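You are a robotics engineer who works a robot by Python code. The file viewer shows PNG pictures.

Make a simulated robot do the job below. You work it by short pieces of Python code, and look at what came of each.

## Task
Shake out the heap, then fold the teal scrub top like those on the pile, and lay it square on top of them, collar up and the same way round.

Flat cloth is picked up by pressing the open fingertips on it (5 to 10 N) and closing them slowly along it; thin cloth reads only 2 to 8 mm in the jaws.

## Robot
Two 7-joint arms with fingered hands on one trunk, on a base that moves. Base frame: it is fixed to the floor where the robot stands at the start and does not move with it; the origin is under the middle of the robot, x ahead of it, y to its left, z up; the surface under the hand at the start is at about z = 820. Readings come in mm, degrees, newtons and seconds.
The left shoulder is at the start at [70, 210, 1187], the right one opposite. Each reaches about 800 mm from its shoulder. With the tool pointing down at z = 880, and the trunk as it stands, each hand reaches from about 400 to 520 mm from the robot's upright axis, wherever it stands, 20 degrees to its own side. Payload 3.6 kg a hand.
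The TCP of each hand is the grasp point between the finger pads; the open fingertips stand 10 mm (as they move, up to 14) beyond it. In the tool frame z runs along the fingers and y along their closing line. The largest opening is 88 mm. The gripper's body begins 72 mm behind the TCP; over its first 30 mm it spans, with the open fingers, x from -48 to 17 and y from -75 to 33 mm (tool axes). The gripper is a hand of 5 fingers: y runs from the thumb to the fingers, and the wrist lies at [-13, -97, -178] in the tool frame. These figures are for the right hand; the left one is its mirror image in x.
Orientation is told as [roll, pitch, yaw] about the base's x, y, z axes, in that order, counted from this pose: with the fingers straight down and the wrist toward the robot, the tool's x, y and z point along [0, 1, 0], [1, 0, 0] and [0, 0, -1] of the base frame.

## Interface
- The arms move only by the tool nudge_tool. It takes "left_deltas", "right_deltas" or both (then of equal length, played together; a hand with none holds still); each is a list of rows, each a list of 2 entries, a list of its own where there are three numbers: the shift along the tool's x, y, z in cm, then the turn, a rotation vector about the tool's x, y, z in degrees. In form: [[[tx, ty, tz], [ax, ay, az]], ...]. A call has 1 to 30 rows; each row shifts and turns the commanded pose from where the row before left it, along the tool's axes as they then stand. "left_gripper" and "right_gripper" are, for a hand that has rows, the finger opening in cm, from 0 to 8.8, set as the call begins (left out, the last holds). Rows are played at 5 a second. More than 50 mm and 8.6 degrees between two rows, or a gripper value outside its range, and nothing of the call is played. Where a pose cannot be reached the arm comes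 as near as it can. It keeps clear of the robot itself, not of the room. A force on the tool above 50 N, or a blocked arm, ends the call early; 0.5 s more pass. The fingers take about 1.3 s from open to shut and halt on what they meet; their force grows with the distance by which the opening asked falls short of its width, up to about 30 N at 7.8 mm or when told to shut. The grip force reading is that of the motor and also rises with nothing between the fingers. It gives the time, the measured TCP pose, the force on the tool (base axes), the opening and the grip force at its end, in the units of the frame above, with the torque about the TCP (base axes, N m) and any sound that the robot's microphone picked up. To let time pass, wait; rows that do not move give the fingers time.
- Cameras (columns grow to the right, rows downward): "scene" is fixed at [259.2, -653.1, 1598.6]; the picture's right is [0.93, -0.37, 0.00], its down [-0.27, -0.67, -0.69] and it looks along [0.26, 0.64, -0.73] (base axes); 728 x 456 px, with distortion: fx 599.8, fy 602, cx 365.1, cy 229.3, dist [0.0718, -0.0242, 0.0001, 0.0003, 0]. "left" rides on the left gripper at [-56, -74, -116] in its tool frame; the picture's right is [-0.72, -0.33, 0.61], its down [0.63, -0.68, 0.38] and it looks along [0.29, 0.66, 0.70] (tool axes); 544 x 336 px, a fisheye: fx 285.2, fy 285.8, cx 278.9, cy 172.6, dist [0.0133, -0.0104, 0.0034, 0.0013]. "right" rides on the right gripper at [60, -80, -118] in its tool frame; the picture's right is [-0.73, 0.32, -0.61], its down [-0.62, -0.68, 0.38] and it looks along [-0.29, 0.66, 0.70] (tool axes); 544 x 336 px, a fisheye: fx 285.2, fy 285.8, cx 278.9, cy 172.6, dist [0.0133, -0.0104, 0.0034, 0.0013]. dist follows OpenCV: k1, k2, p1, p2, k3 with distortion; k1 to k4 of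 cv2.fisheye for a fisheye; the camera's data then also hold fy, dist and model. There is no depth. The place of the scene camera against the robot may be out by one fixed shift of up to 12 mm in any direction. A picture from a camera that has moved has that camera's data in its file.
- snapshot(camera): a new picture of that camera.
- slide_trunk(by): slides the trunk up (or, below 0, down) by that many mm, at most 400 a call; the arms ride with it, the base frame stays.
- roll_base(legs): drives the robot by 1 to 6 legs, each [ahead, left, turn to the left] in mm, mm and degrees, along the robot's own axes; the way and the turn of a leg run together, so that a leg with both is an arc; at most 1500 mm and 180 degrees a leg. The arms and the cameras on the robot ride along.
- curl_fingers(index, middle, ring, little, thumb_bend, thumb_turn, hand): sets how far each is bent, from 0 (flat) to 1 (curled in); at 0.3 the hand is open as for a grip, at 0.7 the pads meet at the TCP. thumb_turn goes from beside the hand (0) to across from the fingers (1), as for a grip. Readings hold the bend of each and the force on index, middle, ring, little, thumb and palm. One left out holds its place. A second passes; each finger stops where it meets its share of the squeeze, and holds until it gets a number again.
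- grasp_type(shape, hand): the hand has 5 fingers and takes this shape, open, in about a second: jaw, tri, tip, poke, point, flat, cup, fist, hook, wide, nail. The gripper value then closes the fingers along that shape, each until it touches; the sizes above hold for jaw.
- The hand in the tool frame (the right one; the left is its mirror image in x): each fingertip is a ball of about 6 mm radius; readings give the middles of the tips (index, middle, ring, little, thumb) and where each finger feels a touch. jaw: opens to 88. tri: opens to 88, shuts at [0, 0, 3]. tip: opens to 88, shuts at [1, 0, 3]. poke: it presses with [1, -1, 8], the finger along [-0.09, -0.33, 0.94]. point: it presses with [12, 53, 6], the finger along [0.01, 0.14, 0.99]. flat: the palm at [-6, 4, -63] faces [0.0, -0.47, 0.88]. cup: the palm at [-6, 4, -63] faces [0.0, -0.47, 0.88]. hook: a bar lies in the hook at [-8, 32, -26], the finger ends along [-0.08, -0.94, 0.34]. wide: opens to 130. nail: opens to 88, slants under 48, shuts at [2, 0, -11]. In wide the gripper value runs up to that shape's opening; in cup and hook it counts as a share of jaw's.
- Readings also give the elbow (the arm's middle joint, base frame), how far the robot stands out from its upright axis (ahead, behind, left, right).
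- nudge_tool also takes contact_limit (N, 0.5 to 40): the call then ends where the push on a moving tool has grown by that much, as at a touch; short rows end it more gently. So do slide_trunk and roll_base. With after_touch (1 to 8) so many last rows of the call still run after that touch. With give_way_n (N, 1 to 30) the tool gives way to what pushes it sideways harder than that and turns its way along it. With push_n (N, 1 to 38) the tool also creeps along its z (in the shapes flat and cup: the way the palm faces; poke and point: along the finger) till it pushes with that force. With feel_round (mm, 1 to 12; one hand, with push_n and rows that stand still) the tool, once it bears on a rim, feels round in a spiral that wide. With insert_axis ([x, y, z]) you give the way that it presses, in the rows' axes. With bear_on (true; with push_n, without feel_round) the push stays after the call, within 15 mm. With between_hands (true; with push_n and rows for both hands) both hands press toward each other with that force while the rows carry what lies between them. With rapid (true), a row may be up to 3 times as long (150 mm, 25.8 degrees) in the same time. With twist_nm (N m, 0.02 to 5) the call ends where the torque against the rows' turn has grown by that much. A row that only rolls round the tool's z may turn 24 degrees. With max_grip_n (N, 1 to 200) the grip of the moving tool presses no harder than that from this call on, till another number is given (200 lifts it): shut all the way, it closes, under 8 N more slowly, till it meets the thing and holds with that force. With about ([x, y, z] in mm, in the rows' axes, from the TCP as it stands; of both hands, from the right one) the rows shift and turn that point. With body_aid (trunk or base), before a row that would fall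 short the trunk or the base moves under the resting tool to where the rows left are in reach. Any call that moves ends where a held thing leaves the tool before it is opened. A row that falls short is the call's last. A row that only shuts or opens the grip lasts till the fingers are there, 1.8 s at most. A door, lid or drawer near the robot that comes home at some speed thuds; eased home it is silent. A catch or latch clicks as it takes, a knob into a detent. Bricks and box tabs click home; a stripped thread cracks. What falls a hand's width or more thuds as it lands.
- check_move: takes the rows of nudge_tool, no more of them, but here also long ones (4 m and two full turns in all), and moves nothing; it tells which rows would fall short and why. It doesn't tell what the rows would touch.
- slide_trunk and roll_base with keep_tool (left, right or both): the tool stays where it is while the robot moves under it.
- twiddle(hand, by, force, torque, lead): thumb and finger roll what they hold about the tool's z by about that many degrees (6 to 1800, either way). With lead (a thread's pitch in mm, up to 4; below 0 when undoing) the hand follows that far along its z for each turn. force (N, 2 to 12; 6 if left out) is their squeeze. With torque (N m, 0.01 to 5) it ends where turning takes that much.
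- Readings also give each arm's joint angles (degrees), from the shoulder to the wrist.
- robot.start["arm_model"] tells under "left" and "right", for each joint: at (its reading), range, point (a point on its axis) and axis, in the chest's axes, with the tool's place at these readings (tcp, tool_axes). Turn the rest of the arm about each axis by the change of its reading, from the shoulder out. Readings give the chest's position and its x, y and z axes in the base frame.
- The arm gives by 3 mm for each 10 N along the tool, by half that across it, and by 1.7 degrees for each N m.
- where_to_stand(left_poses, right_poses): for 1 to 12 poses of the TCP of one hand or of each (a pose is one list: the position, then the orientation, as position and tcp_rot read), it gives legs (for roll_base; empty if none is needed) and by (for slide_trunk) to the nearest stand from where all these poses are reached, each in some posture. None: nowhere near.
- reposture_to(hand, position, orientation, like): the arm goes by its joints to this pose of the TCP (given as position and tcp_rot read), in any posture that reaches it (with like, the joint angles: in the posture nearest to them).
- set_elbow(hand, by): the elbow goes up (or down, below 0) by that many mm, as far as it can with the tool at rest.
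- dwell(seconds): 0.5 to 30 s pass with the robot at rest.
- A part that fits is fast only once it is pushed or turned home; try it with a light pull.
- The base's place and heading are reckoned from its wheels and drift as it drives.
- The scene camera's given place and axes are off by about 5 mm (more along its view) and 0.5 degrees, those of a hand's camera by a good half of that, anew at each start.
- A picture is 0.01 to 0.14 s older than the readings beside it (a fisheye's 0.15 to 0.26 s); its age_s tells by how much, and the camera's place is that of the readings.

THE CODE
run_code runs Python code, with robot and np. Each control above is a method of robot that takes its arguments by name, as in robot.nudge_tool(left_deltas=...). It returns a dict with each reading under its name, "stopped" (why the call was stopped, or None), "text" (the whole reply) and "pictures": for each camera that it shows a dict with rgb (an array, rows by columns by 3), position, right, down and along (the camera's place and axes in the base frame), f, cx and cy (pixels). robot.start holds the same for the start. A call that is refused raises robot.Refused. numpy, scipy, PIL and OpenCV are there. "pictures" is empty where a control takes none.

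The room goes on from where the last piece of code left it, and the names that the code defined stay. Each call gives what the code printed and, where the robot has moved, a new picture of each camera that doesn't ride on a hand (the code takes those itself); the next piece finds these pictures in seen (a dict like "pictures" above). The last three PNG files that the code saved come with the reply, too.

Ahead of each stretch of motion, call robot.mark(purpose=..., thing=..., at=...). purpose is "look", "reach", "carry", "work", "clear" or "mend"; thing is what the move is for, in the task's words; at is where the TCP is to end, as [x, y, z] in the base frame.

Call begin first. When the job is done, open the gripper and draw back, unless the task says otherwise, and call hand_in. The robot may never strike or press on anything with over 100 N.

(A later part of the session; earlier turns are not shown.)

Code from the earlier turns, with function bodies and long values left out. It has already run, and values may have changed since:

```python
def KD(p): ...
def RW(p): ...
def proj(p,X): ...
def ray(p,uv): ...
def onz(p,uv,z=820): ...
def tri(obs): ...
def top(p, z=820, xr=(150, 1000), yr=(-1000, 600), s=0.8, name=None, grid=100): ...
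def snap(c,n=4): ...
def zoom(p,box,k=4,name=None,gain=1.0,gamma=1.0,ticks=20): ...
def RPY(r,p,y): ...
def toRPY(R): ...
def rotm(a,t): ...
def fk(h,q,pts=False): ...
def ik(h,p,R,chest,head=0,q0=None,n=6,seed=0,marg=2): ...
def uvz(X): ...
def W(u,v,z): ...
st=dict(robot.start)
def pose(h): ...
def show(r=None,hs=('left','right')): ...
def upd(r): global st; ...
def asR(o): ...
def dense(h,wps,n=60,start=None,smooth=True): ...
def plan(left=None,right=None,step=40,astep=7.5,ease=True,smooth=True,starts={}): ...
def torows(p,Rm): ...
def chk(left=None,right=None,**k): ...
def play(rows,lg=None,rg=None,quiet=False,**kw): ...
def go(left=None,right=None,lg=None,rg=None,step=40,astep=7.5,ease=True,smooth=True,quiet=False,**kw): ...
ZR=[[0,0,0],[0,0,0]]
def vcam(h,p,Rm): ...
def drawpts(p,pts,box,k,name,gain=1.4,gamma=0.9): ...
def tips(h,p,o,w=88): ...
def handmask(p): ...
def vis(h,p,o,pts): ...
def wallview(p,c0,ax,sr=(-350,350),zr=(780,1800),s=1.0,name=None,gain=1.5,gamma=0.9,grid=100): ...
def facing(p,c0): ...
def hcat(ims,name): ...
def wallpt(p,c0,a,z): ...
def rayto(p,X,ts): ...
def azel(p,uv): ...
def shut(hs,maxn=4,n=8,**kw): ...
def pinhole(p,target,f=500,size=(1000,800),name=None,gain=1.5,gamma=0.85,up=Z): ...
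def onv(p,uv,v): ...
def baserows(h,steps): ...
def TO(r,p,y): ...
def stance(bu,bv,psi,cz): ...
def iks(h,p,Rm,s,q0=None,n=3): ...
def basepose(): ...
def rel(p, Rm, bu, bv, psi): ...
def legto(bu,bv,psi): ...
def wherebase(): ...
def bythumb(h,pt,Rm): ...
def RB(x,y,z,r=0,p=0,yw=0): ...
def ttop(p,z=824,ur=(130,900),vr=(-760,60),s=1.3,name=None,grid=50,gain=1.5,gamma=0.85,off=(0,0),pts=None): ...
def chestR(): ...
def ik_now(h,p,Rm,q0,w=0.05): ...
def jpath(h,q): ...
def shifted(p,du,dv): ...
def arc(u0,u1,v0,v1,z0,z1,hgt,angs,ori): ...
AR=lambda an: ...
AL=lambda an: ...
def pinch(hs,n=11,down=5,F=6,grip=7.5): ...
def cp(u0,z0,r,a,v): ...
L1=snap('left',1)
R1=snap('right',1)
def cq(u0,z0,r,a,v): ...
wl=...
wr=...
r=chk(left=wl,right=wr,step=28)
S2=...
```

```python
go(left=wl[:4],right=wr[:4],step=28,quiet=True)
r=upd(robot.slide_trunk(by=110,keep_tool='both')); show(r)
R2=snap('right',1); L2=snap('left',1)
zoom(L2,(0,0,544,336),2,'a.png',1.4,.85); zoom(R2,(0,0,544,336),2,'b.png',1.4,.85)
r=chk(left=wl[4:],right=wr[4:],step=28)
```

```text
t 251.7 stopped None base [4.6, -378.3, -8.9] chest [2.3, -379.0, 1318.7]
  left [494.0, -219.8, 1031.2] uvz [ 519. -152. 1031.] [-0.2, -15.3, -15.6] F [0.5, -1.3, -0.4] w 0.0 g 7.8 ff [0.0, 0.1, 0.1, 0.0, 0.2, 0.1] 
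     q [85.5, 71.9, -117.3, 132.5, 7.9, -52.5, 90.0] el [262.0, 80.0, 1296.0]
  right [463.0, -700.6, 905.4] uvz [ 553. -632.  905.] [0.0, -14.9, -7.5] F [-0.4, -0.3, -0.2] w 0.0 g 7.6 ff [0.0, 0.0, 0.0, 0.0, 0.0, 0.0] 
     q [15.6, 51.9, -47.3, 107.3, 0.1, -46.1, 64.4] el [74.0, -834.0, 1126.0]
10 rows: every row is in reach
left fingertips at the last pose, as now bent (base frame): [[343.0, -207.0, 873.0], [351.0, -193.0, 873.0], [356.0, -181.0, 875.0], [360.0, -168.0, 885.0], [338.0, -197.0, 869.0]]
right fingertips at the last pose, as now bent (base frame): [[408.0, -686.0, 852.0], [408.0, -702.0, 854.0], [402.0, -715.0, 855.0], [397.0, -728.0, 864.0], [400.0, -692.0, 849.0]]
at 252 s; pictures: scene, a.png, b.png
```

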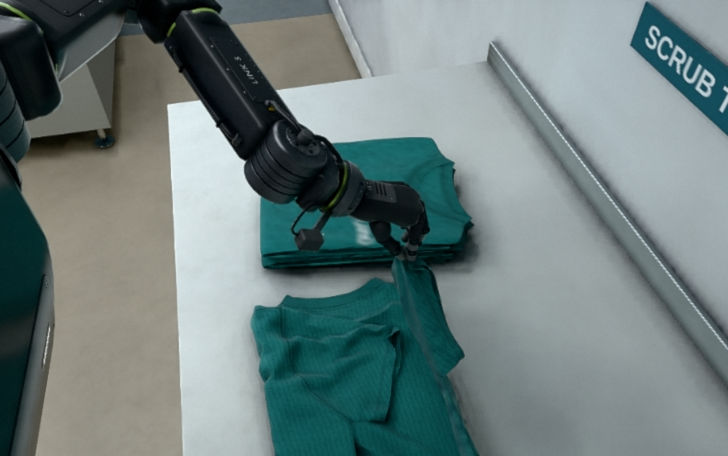

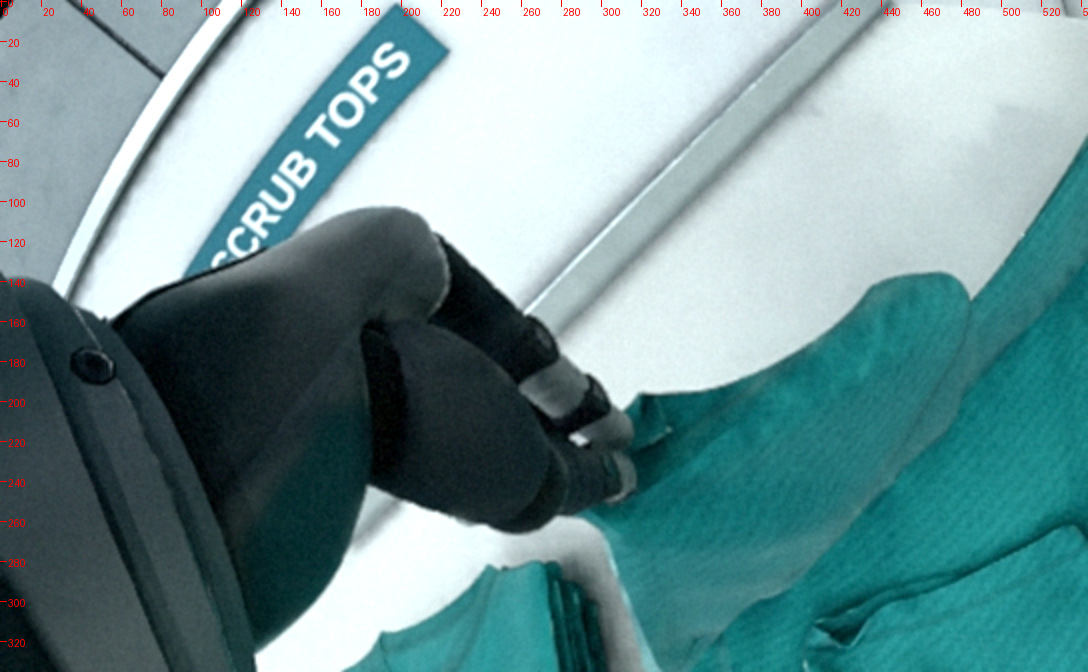

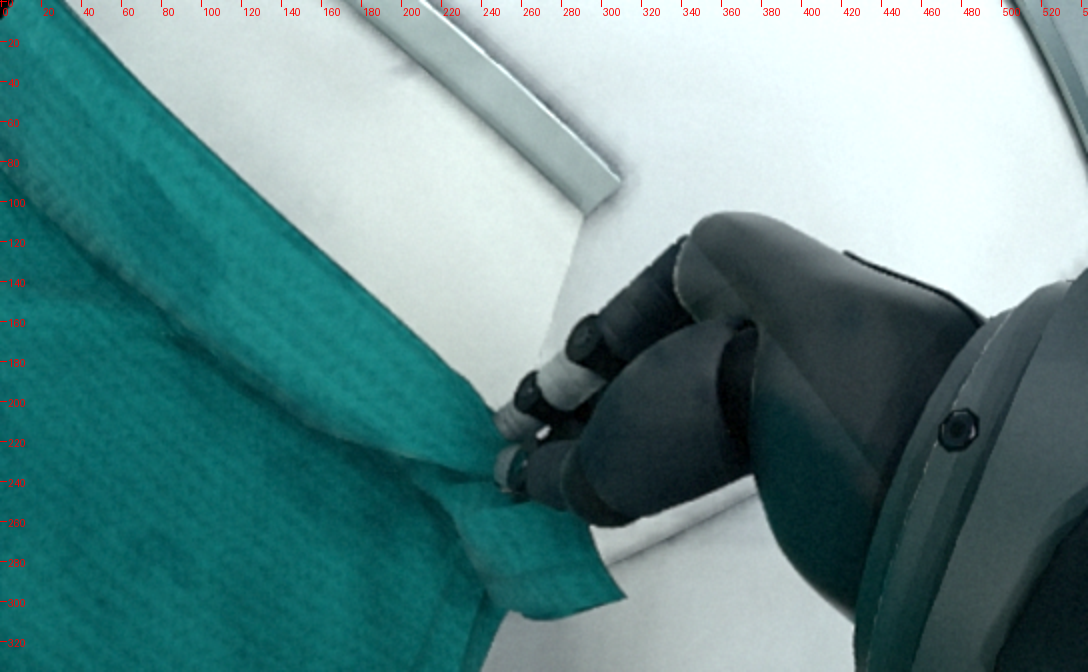

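```python
go(left=wl[4:],right=wr[4:],step=28)
R2=snap('right',2); L2=snap('left',2); S2=snap('scene',2)
zoom(L2,(0,0,544,336),2,'a.png',1.4,.85); zoom(R2,(0,0,544,336),2,'b.png',1.4,.85)
hcat([ttop(shifted(S2,0,-12),z=828,ur=(250,700),vr=(-370,60),s=1.6),ttop(R2,z=828,ur=(250,700),vr=(-720,-370),s=1.6)],'c.png')
```

```text
t 254.5 stopped None base [4.6, -378.3, -8.9] chest [1.5, -378.6, 1318.4]
  left [344.4, -200.3, 876.1] uvz [ 368. -152.  876.] [0.0, -23.8, -32.5] F [0.4, -1.6, 0.6] w 0.0 g 7.6 ff [0.1, 0.0, 0.0, 0.0, 0.0, 0.1] 
     q [45.1, 71.6, -121.9, 120.6, -65.1, -50.7, 125.1] el [219.0, 86.0, 1223.0]
  right [406.4, -692.6, 855.4] uvz [ 496. -632.  855.] [-0.3, -26.8, -7.5] F [-0.5, -0.6, 0.3] w 0.0 g 7.4 ff [0.0, 0.0, 0.1, 0.0, 0.1, 0.0] 
     q [-6.7, 46.1, -37.6, 104.8, -40.5, -35.4, 87.1] el [1.0, -803.0, 1092.0]
  >> left joints allow a turn about the tool's z of: [70.0, -50.0] | right joints allow a turn about the tool's z of: [100.0, -270.0]
at 255 s; pictures: scene, a.png, b.png, c.png
```

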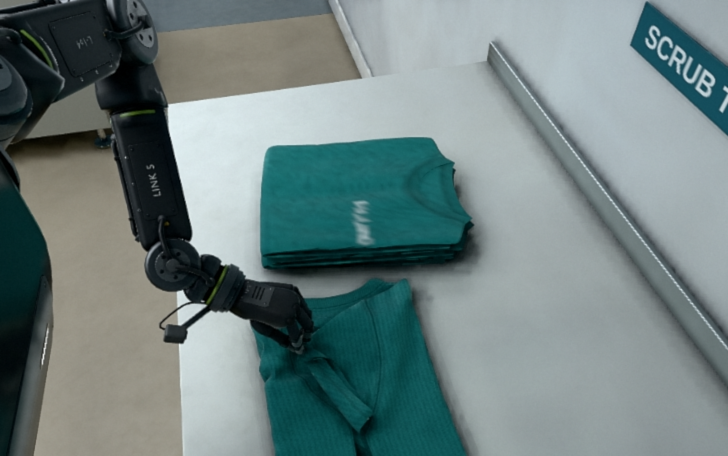

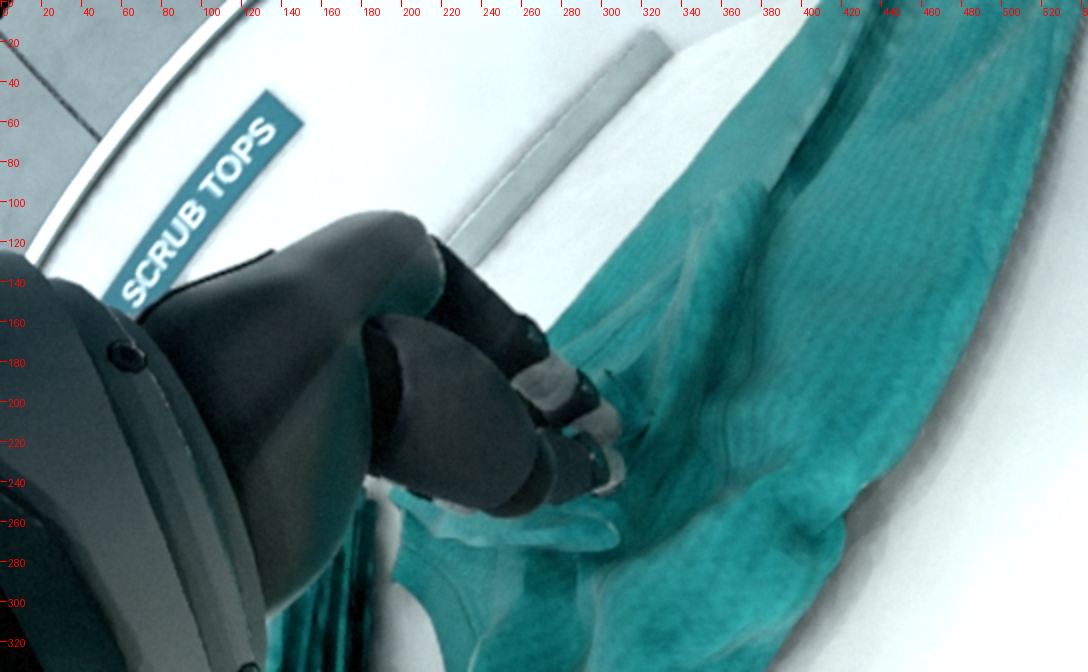

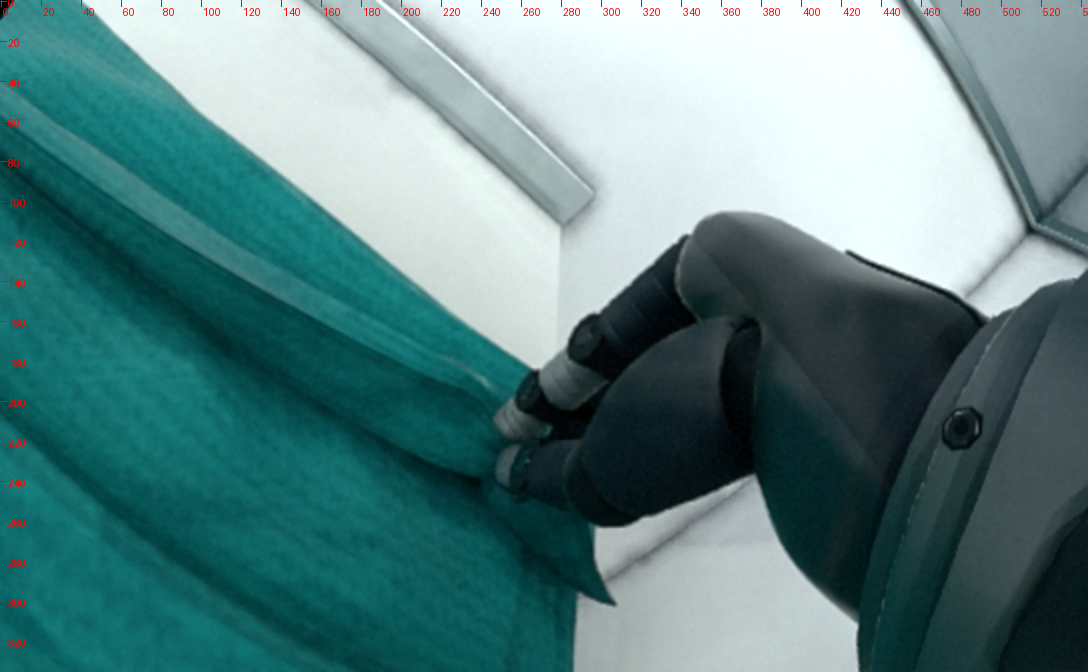

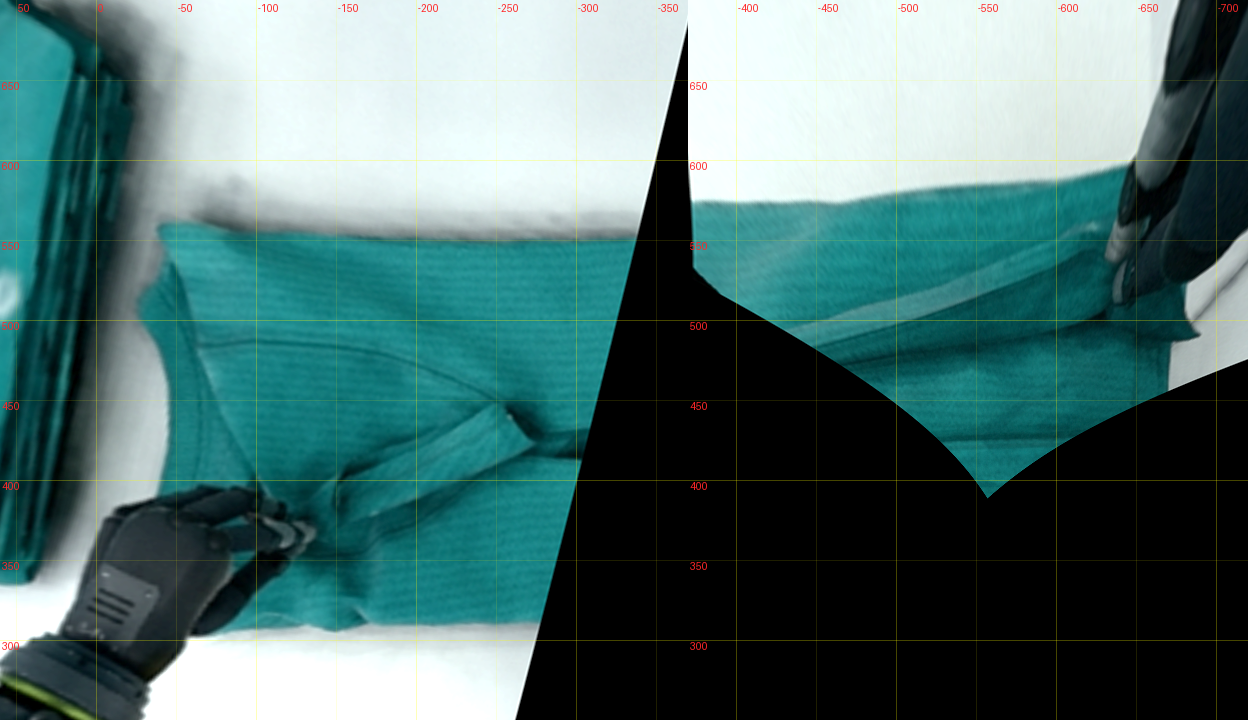

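```python
wl=[(cq(560,828,186,140,-152),TO(0,-20,-18)),(cq(560,828,186,105,-152),TO(0,-14,-8)),(cq(563,828,183,70,-152),TO(0,-8,-3)),(cq(568,828,178,42,-152),TO(0,-10,0))]
wr=[(cq(570,829,80,140,-632),TO(0,-22,0)),(cq(570,829,80,110,-632),TO(0,-15,0)),(cq(570,829,80,82,-632),TO(0,-10,0)),(cq(572,829,79,58,-632),TO(0,-6,0))]
r=chk(left=wl,right=wr,step=32)
if 'every row' in r['text']:
    go(left=wl,right=wr,step=32,quiet=True)
    S2=snap('scene',2); zoom(S2,(230,200,620,456),2.8,'a.png',1.8,.75)
    wl=[(cq(576,828,170,68,-152),TO(0,-10,-3)),(cq(576,828,168,98,-152),TO(0,-14,-8)),(cq(576,828,168,125,-152),TO(0,-18,-14)),(cq(576,828,168,147,-152),TO(0,-22,-20)),(cq(576,828,169,164,-152),TO(0,-24,-22))]
    wr=[(cq(574,829,77,78,-632),TO(0,-10,0)),(cq(574,829,76,102,-632),TO(0,-15,0)),(cq(574,829,76,124,-632),TO(0,-20,0)),(cq(574,829,77,143,-632),TO(0,-24,0)),(cq(574,829,78,159,-632),TO(0,-27,0))]
    r=chk(left=wl,right=wr,step=26)
```

```text
14 rows: every row is in reach
left fingertips at the last pose, as now bent (base frame): [[674.0, -251.0, 944.0], [675.0, -235.0, 944.0], [675.0, -222.0, 947.0], [676.0, -209.0, 957.0], [665.0, -244.0, 943.0]]
right fingertips at the last pose, as now bent (base frame): [[524.0, -702.0, 894.0], [524.0, -718.0, 894.0], [519.0, -731.0, 897.0], [517.0, -744.0, 907.0], [515.0, -708.0, 893.0]]
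15 rows: every row is in reach
left fingertips at the last pose, as now bent (base frame): [[388.0, -211.0, 872.0], [395.0, -198.0, 872.0], [400.0, -186.0, 874.0], [404.0, -173.0, 883.0], [384.0, -202.0, 868.0]]
right fingertips at the last pose, as now bent (base frame): [[414.0, -686.0, 854.0], [413.0, -702.0, 855.0], [407.0, -716.0, 857.0], [402.0, -728.0, 866.0], [405.0, -692.0, 850.0]]
at 259 s; pictures: scene, a.png
```

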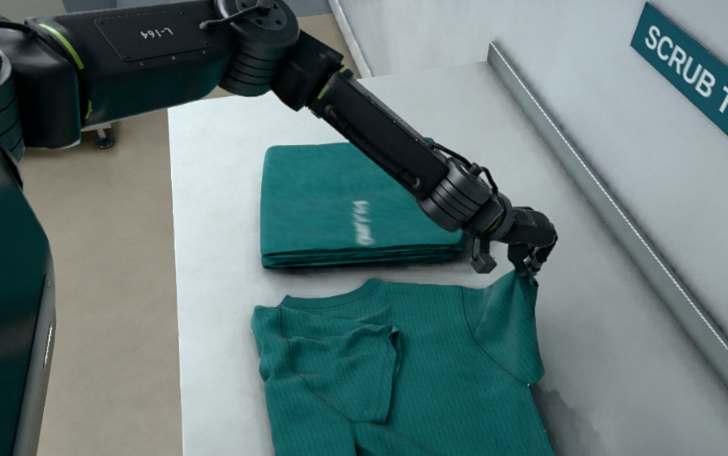

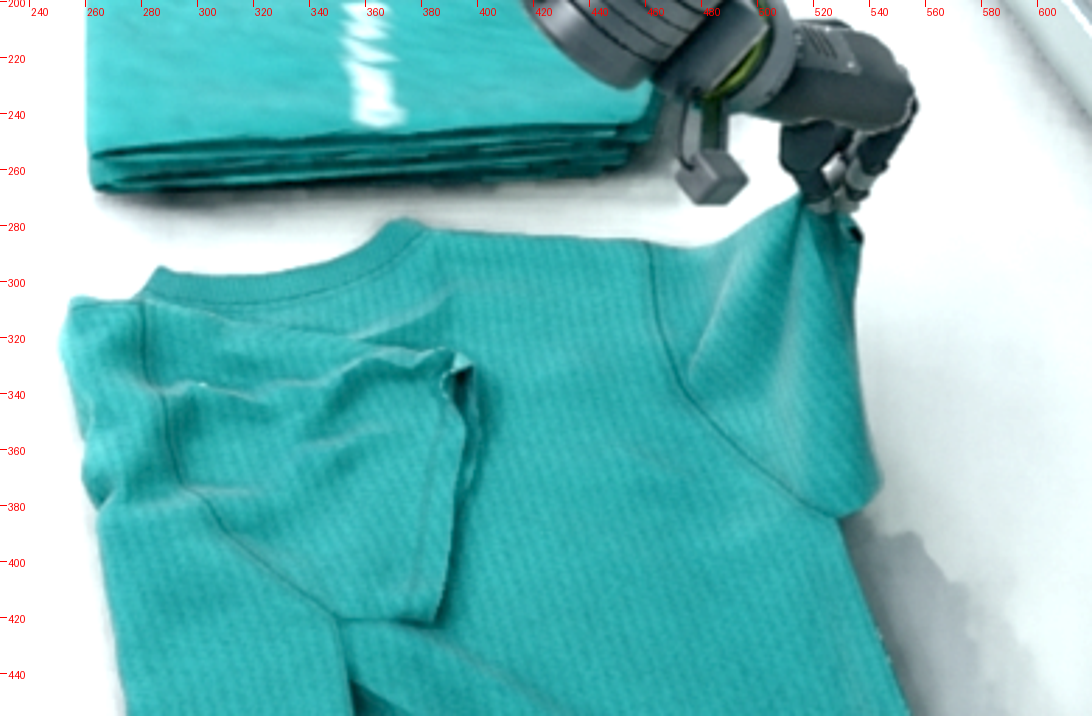

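```python
print([ (np.round(uvz(p)).tolist()) for p,R in wl])
print([ (np.round(uvz(p)).tolist()) for p,R in wr])
show()
chk(left=wl,right=wr,step=26)
```

```text
[[640.0, -152.0, 986.0], [553.0, -152.0, 994.0], [480.0, -152.0, 966.0], [435.0, -152.0, 919.0], [414.0, -152.0, 875.0]]
[[590.0, -632.0, 904.0], [558.0, -632.0, 903.0], [532.0, -632.0, 892.0], [513.0, -632.0, 875.0], [501.0, -632.0, 857.0]]
t 258.2 stopped None base [4.6, -378.3, -8.9] chest [3.6, -379.4, 1318.9]
  left [673.2, -245.3, 948.0] uvz [ 700. -153.  948.] [0.0, -10.2, -7.8] F [0.3, -0.7, 0.3] w 0.0 g 7.9 ff [0.0, 0.0, 0.0, 0.0, 0.0, 0.1] 
     q [75.2, 42.2, -106.9, 80.7, 27.0, -37.7, 81.5] el [363.0, -35.0, 1248.0]
  right [523.6, -709.2, 896.9] uvz [ 614. -633.  897.] [0.1, -6.5, -7.8] F [0.2, 0.0, -0.4] w 0.0 g 7.7 ff [0.0, 0.1, 0.0, 0.0, 0.0, 0.0] 
     q [30.3, 44.3, -51.7, 91.2, 19.4, -48.0, 49.0] el [138.0, -814.0, 1125.0]
  >> left joints allow a turn about the tool's z of: [40.0, -100.0] | right joints allow a turn about the tool's z of: [40.0, -30.0]
15 rows: every row is in reach
left fingertips at the last pose, as now bent (base frame): [[388.0, -211.0, 872.0], [395.0, -198.0, 872.0], [400.0, -186.0, 874.0], [404.0, -173.0, 883.0], [384.0, -202.0, 868.0]]
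right fingertips at the last pose, as now bent (base frame): [[414.0, -686.0, 854.0], [413.0, -702.0, 855.0], [407.0, -716.0, 857.0], [402.0, -728.0, 866.0], [405.0, -692.0, 850.0]]
at 260 s; pictures: scene
```

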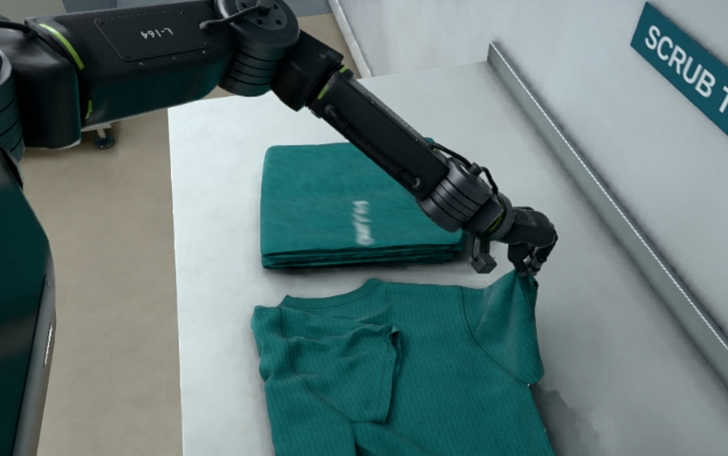

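```python
robot.mark(purpose="work", thing="teal scrub top: fold the far side and sleeve in", at=[float(x) for x in wl[-1][0]])
r=go(left=wl,right=wr,step=26)
s=snap('scene',2)
ttop(shifted(s,0,-12),z=828,ur=(200,800),vr=(-400,100),s=1.6,name='top.png')
a=snap('left',2); b=snap('right',2)
hcat([a['rgb'],b['rgb']],'hands.png')
```

```text
t 263.0 stopped None base [4.6, -378.3, -8.9] chest [1.6, -378.6, 1318.2]
  left [389.3, -205.8, 874.8] uvz [ 413. -152.  875.] [-0.1, -23.8, -29.6] F [0.2, -1.3, 0.4] w 0.0 g 7.4 ff [0.1, 0.0, 0.0, 0.0, 0.1, 0.0] 
     q [43.7, 69.6, -113.2, 117.5, -57.6, -46.7, 122.7] el [227.0, 80.0, 1215.0]
  right [411.2, -693.2, 857.0] uvz [ 500. -632.  857.] [-0.3, -26.8, -7.4] F [-0.6, -0.9, 0.5] w 0.0 g 7.3 ff [0.0, 0.1, 0.1, 0.1, 0.0, 0.1] 
     q [-5.9, 46.0, -37.6, 104.6, -39.3, -35.2, 86.1] el [4.0, -803.0, 1091.0]
  >> left joints allow a turn about the tool's z of: [70.0, -50.0] | right joints allow a turn about the tool's z of: [100.0, -280.0]
Traceback (most recent call last):
  File "code100", line 6, in <module>
    hcat([a['rgb'],b['rgb']],'hands.png')
    ~~~~^^^^^^^^^^^^^^^^^^^^^^^^^^^^^^^^^
  File "code18", line 6, in hcat
    o=Image.new('RGB',(sum(i.width for i in ims),max(i.height for i in ims)));x=0
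                       ~~~^^^^^^^^^^^^^^^^^^^^^^
  File "code18", line 6, in <genexpr>
    o=Image.new('RGB',(sum(i.width for i in ims),max(i.height for i in ims)));x=0
                           ^^^^^^^
AttributeError: 'numpy.ndarray' object has no attribute 'width'
at 263 s; pictures: scene, top.png
```

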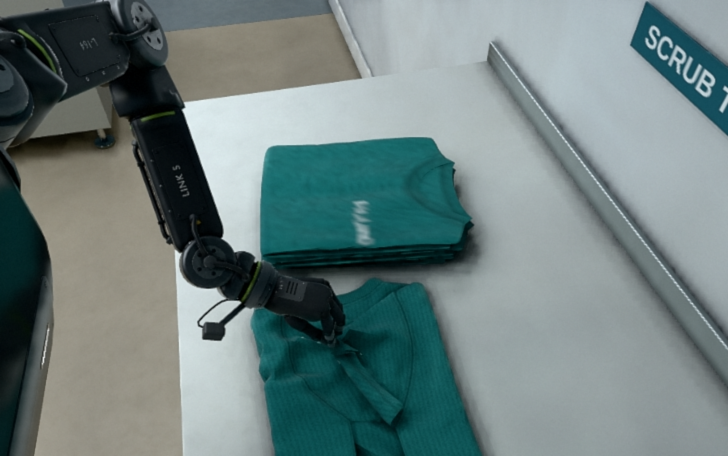

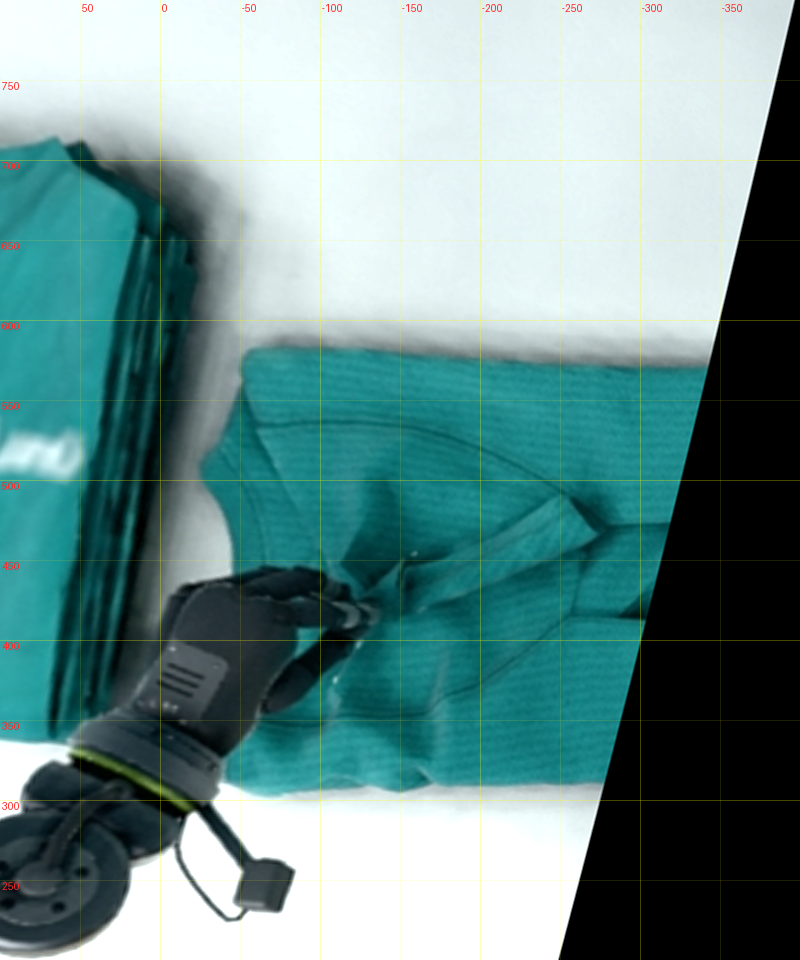

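```python
from PIL import Image
ia=zoom(a,(0,0,544,336),k=2,gain=1.4,gamma=0.8); ib=zoom(b,(0,0,544,336),k=2,gain=1.4,gamma=0.8)
ia.save('l.png'); ib.save('r.png')
ttop(b,z=826,ur=(250,700),vr=(-760,-300),s=1.8,name='top.png')
```

```text
at 263 s; pictures: l.png, r.png, top.png
```

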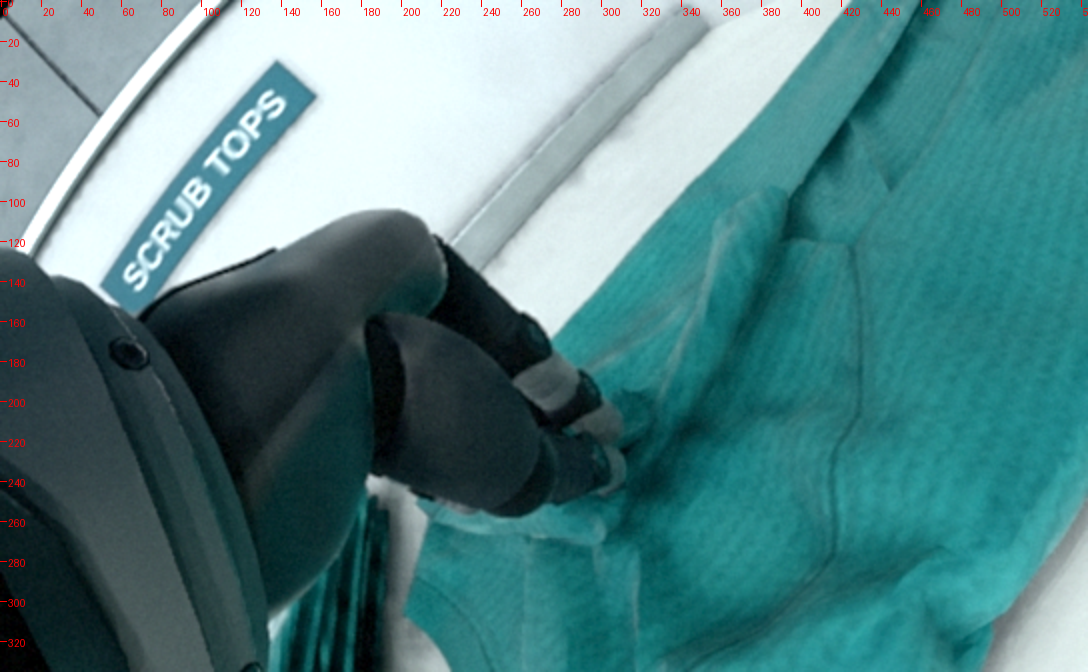

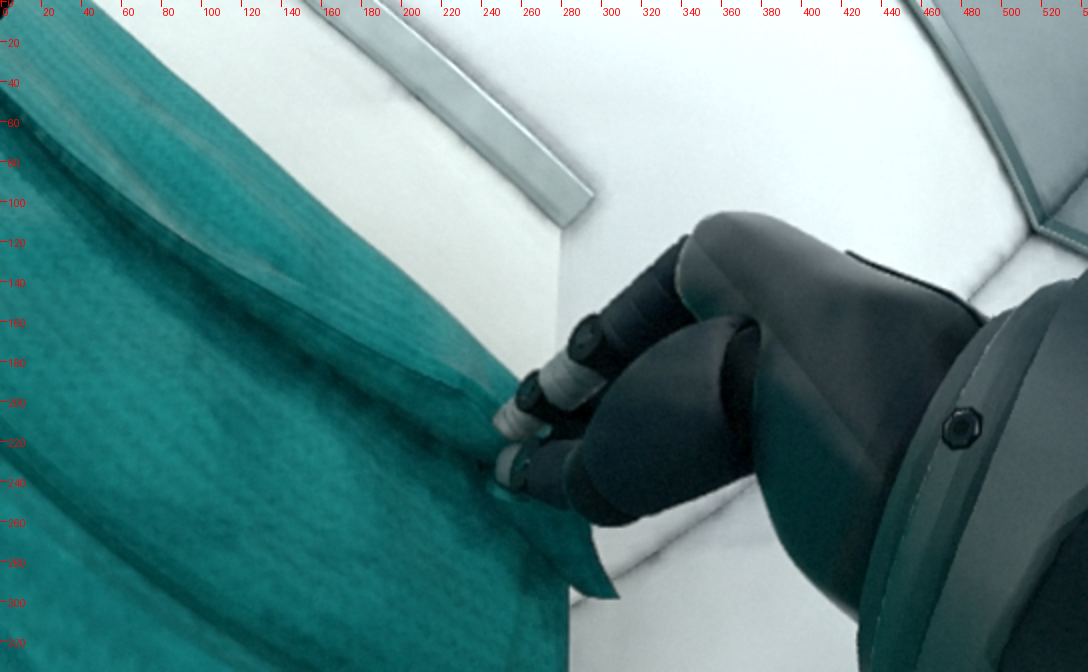

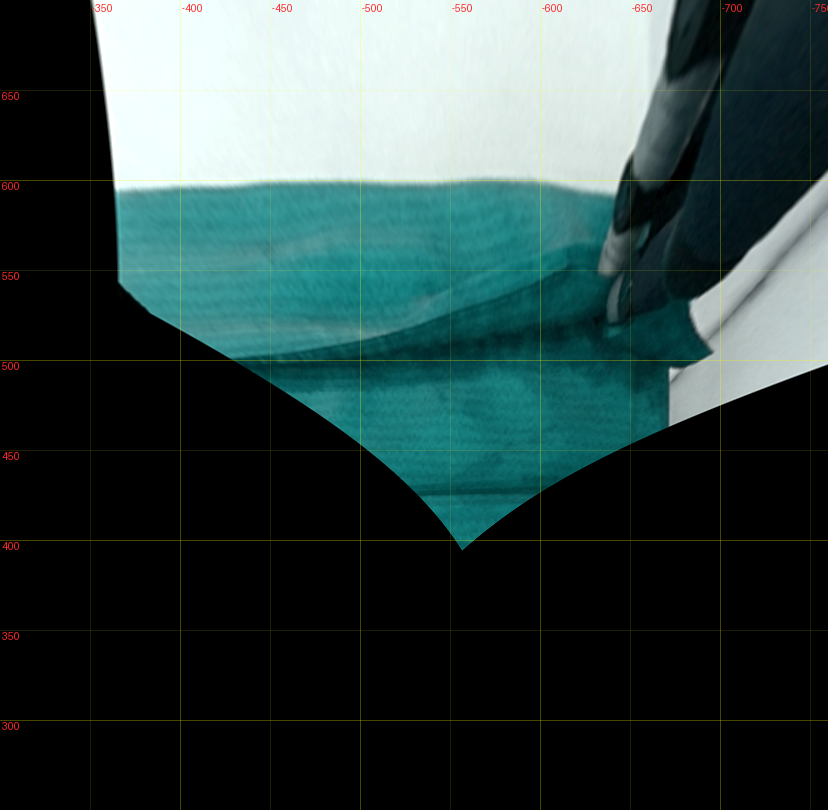

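```python
L1=[(W(406,-152,853),TO(0,-24,-22))]; R1=[(W(497,-632,846),TO(0,-27,0))]
L2=L1+[(W(385,-156,853),TO(0,-22,-22)),(W(360,-160,858),TO(0,-18,-25))]
R2=R1+[(W(472,-632,846),TO(0,-27,0)),(W(447,-632,851),TO(0,-24,0))]
L3=L2+[(W(350,-160,900),TO(0,-12,-28))]; R3=R2+[(W(437,-632,895),TO(0,-16,0))]
chk(left=L3,right=R3,step=20)
```

```text
8 rows: every row is in reach
left fingertips at the last pose, as now bent (base frame): [[323.0, -212.0, 897.0], [332.0, -198.0, 896.0], [338.0, -187.0, 899.0], [345.0, -176.0, 909.0], [319.0, -201.0, 895.0]]
right fingertips at the last pose, as now bent (base frame): [[350.0, -678.0, 892.0], [350.0, -694.0, 892.0], [344.0, -707.0, 894.0], [341.0, -720.0, 904.0], [341.0, -683.0, 889.0]]
at 263 s; pictures: scene
```

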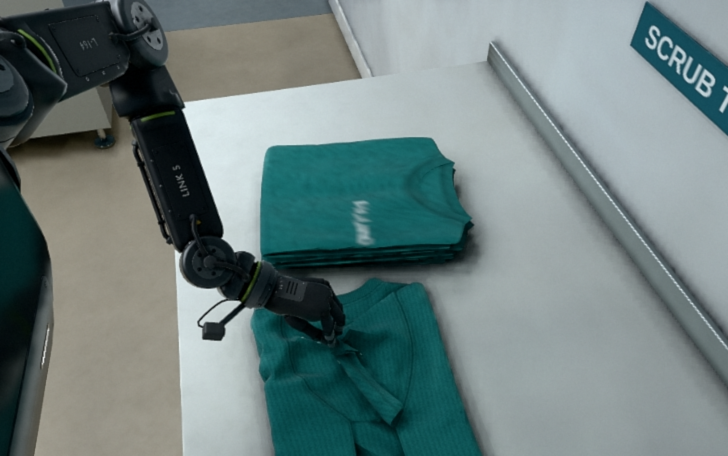

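```python
r=go(left=L1,right=R1,step=12,quiet=True)
robot.mark(purpose="clear", thing="teal scrub top: let go of the far side", at=[float(x) for x in L3[-1][0]])
z=[[[0,0,0],[0,0,0]]]*3
r=play({'left':z,'right':z},lg=2.8,rg=2.8)
s=snap('scene',2); a=snap('left',2); b=snap('right',2)
zoom(s,(230,260,500,456),k=4,name='z.png',gain=1.5,gamma=0.85)
hcat([zoom(a,(140,60,460,336),k=2,gain=1.4,gamma=0.8),zoom(b,(80,60,400,336),k=2,gain=1.4,gamma=0.8)],'hands.png')
```

```text
t 266.4 stopped None base [4.6, -378.3, -8.9] chest [1.5, -378.7, 1318.2]
  left [382.4, -205.6, 852.8] uvz [ 406. -153.  853.] [0.0, -24.1, -29.6] F [0.2, -1.1, 0.6] w 27.8 g 0.1 ff [0.0, 0.0, 0.0, 0.0, 0.0, 0.1] 
     q [40.5, 66.6, -113.1, 113.2, -61.2, -48.6, 126.1] el [229.0, 73.0, 1200.0]
  right [408.0, -692.2, 846.1] uvz [ 497. -631.  846.] [0.2, -26.8, -8.1] F [-1.3, -0.8, 0.9] w 28.8 g 0.1 ff [0.1, 0.0, 0.0, 0.0, 0.1, 0.0] 
     q [-7.0, 44.2, -36.8, 102.6, -42.0, -34.0, 87.8] el [0.0, -795.0, 1085.0]
  >> left joints allow a turn about the tool's z of: [80.0, -60.0] | right joints allow a turn about the tool's z of: [100.0, -280.0]
at 266 s; pictures: scene, z.png, hands.png
```

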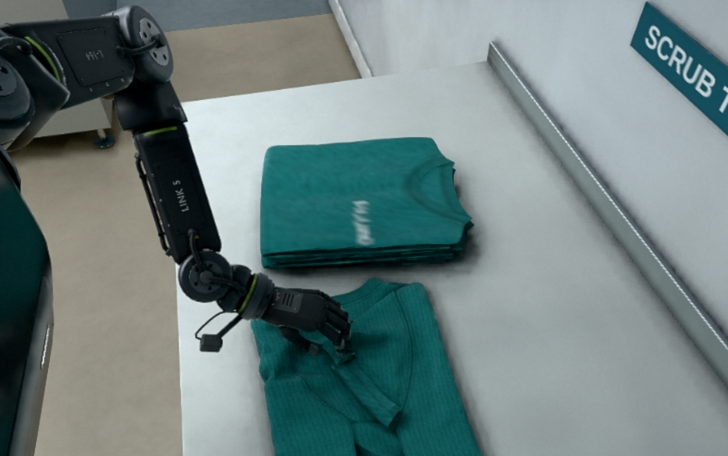

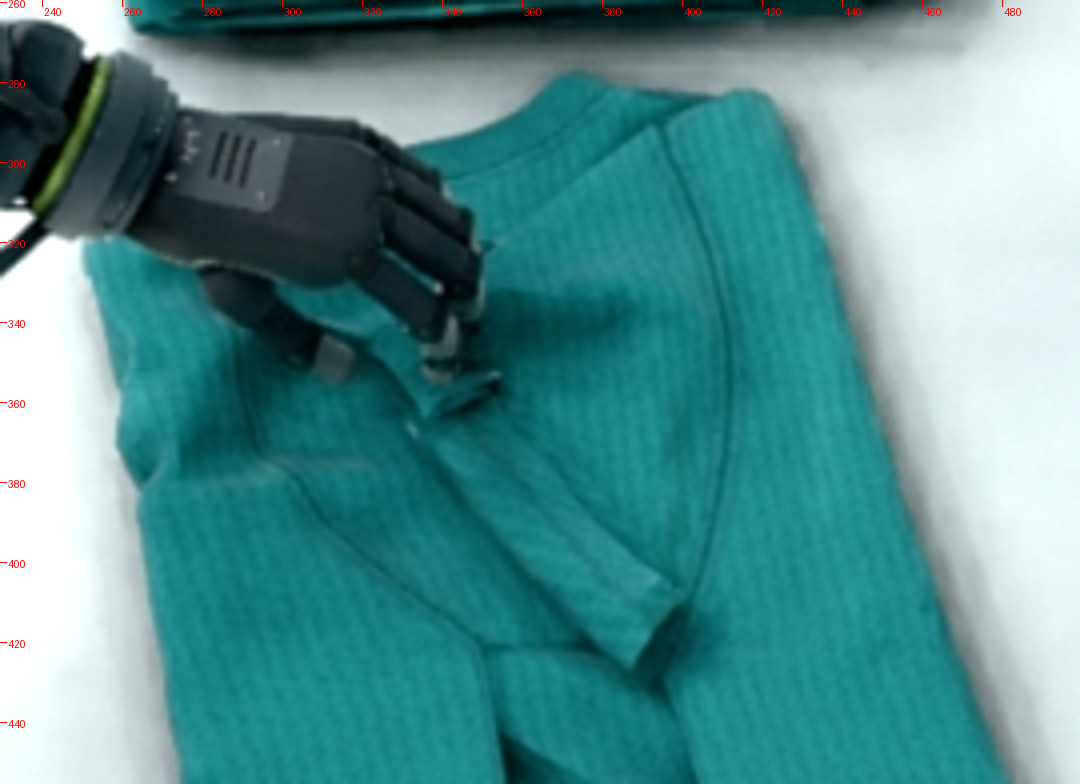

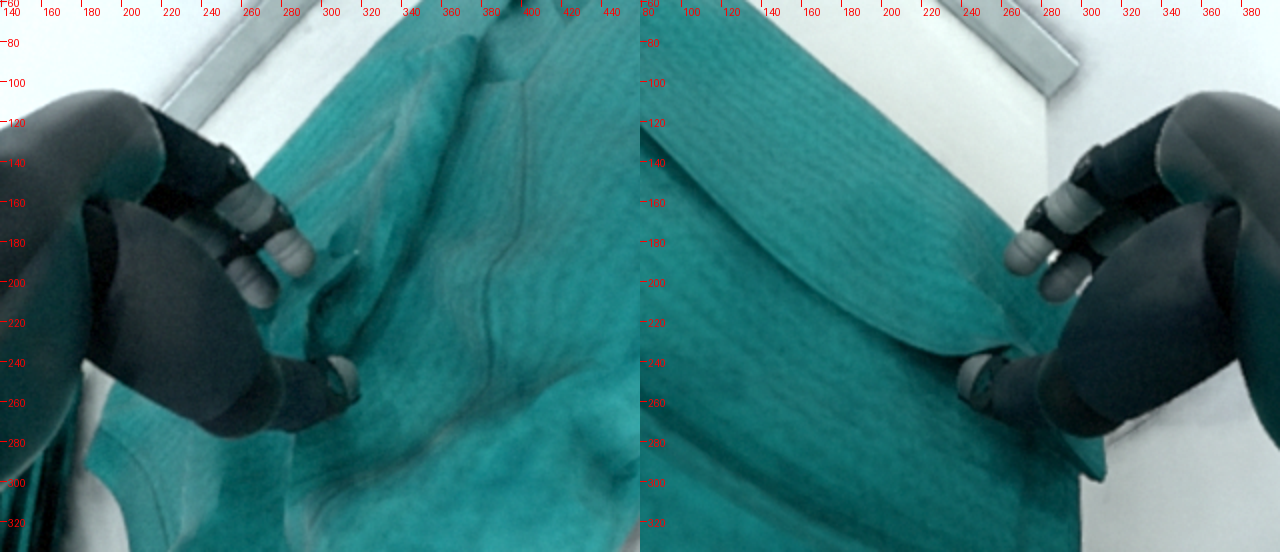

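```python
import inspect
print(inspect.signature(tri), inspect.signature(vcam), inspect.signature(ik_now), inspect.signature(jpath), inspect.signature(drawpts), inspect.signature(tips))
a=snap('left',6); s=snap('scene',6)
zoom(a,(250,40,440,270),k=5,gain=1.6,gamma=0.9,ticks=10).save('l.png')
zoom(s,(300,320,430,440),k=8,gain=1.7,gamma=0.9,ticks=10).save('z.png')
print(r['text'])
```

```text
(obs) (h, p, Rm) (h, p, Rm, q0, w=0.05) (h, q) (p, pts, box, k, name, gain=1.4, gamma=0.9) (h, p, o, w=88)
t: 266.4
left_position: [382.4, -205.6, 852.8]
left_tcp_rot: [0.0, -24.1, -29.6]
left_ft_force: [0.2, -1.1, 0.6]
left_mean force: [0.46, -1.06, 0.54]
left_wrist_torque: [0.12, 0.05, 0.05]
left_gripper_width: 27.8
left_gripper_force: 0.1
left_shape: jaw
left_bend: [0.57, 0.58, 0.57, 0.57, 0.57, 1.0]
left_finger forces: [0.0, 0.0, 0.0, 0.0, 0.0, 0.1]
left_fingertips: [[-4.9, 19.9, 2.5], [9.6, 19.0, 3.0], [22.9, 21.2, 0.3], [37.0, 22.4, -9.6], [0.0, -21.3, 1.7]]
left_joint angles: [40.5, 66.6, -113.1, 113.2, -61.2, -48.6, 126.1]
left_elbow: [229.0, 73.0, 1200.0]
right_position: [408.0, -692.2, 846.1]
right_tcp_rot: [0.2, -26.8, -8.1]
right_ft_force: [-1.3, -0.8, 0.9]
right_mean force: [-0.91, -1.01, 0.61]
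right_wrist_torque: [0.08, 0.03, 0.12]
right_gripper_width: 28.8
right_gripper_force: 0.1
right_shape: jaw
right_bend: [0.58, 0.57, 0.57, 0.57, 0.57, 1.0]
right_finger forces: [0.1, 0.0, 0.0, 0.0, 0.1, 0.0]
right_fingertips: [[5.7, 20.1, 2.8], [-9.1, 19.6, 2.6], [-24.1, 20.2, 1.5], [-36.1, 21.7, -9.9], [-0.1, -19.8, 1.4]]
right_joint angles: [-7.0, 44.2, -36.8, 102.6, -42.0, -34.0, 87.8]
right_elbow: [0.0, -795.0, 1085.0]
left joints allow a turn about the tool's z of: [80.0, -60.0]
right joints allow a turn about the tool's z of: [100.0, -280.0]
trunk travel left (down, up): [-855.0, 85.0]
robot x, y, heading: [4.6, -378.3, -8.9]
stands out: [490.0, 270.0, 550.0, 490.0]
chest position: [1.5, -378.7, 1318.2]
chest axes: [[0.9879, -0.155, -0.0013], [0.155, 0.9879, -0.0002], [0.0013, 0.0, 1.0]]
at 266 s; pictures: l.png, z.png
```

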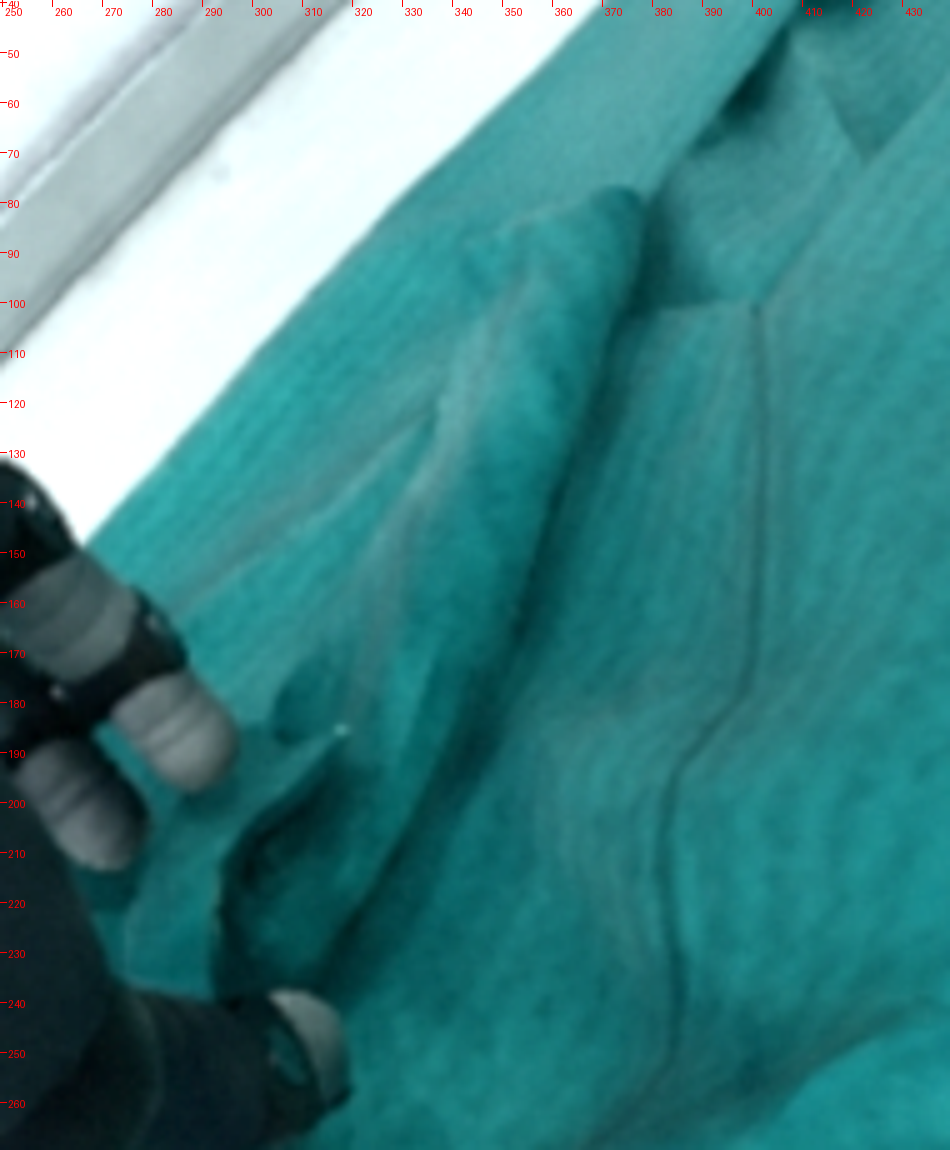

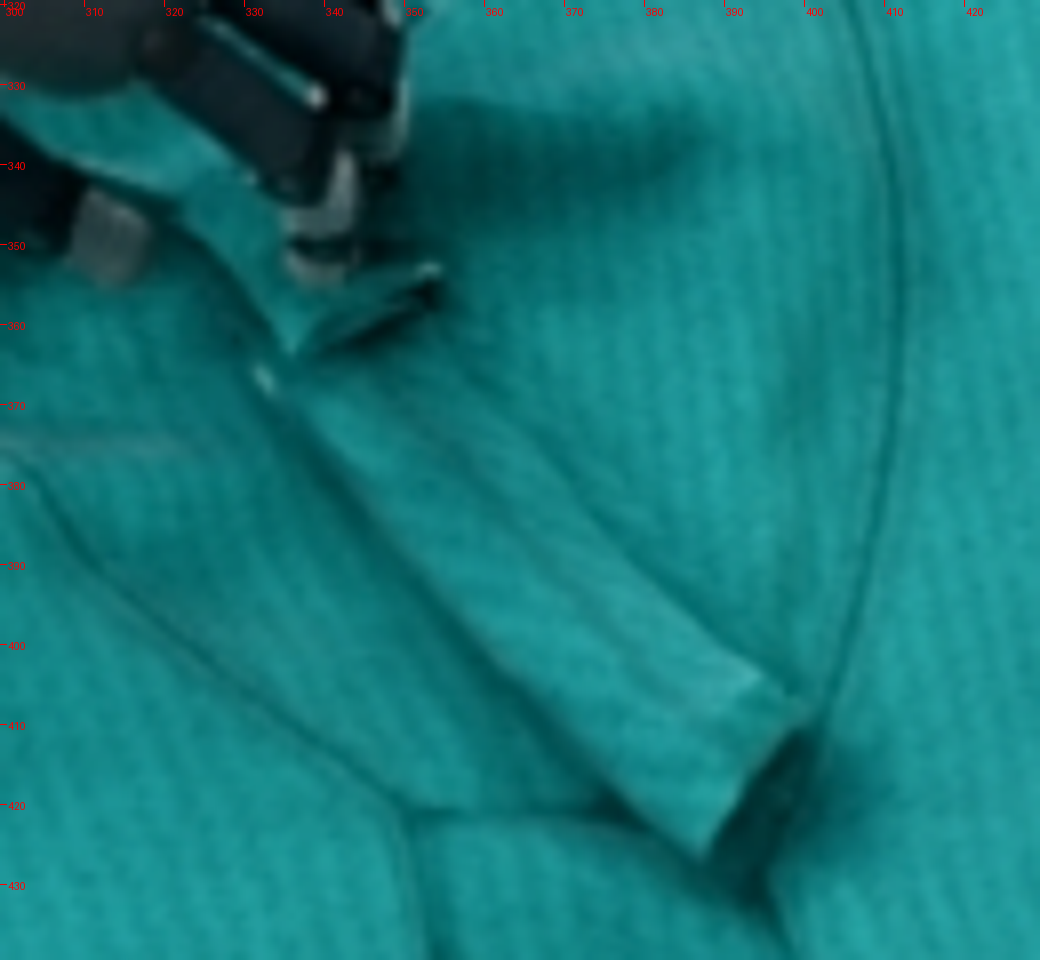

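```python
ss=shifted(s,0,-12)
for nm,ps,pa in [('armpit',(351,421),(400,101)),('tuft',(354,353),(318,186)),('corner',(388,426),(375,78)),('free',(400,409),(345,87)),('notch',(296,375),(393,186))]:
    t=tri([(ss,ps),(a,pa)])
    X=t[0] if isinstance(t,tuple) else t
    print(nm,np.round(uvz(X)), t[1:] if isinstance(t,tuple) else '')
# fingertip check
p,Rm=pose('left')
for tp in ([-4.9, 19.9, 2.5],[0.0, -21.3, 1.7]):
    X=p+Rm@np.array(tp); print(np.round(uvz(X)),proj(ss,X),proj(a,X))
```

```text
armpit [ 416. -262.  840.] ([0.5036486561776852, 0.5036486561776963],)
tuft [ 438. -176.  843.] ([10.39050532346217, 10.390505323462342],)
corner [ 461. -284.  846.] ([0.4509973021489777, 0.4509973021489632],)
free [ 482. -268.  852.] ([0.05805366547796367, 0.058053665477953015],)
notch [ 354. -191.  859.] ([2.996939887671761, 2.996939887671734],)
[ 422. -164.  859.] [[339.70727133 349.93872385]] [[283.13557386 193.41491285]]
[ 389. -146.  843.] [[314.86959095 350.04767726]] [[301.82354055 256.66512108]]
at 266 s; pictures: none, as the robot has not moved
```

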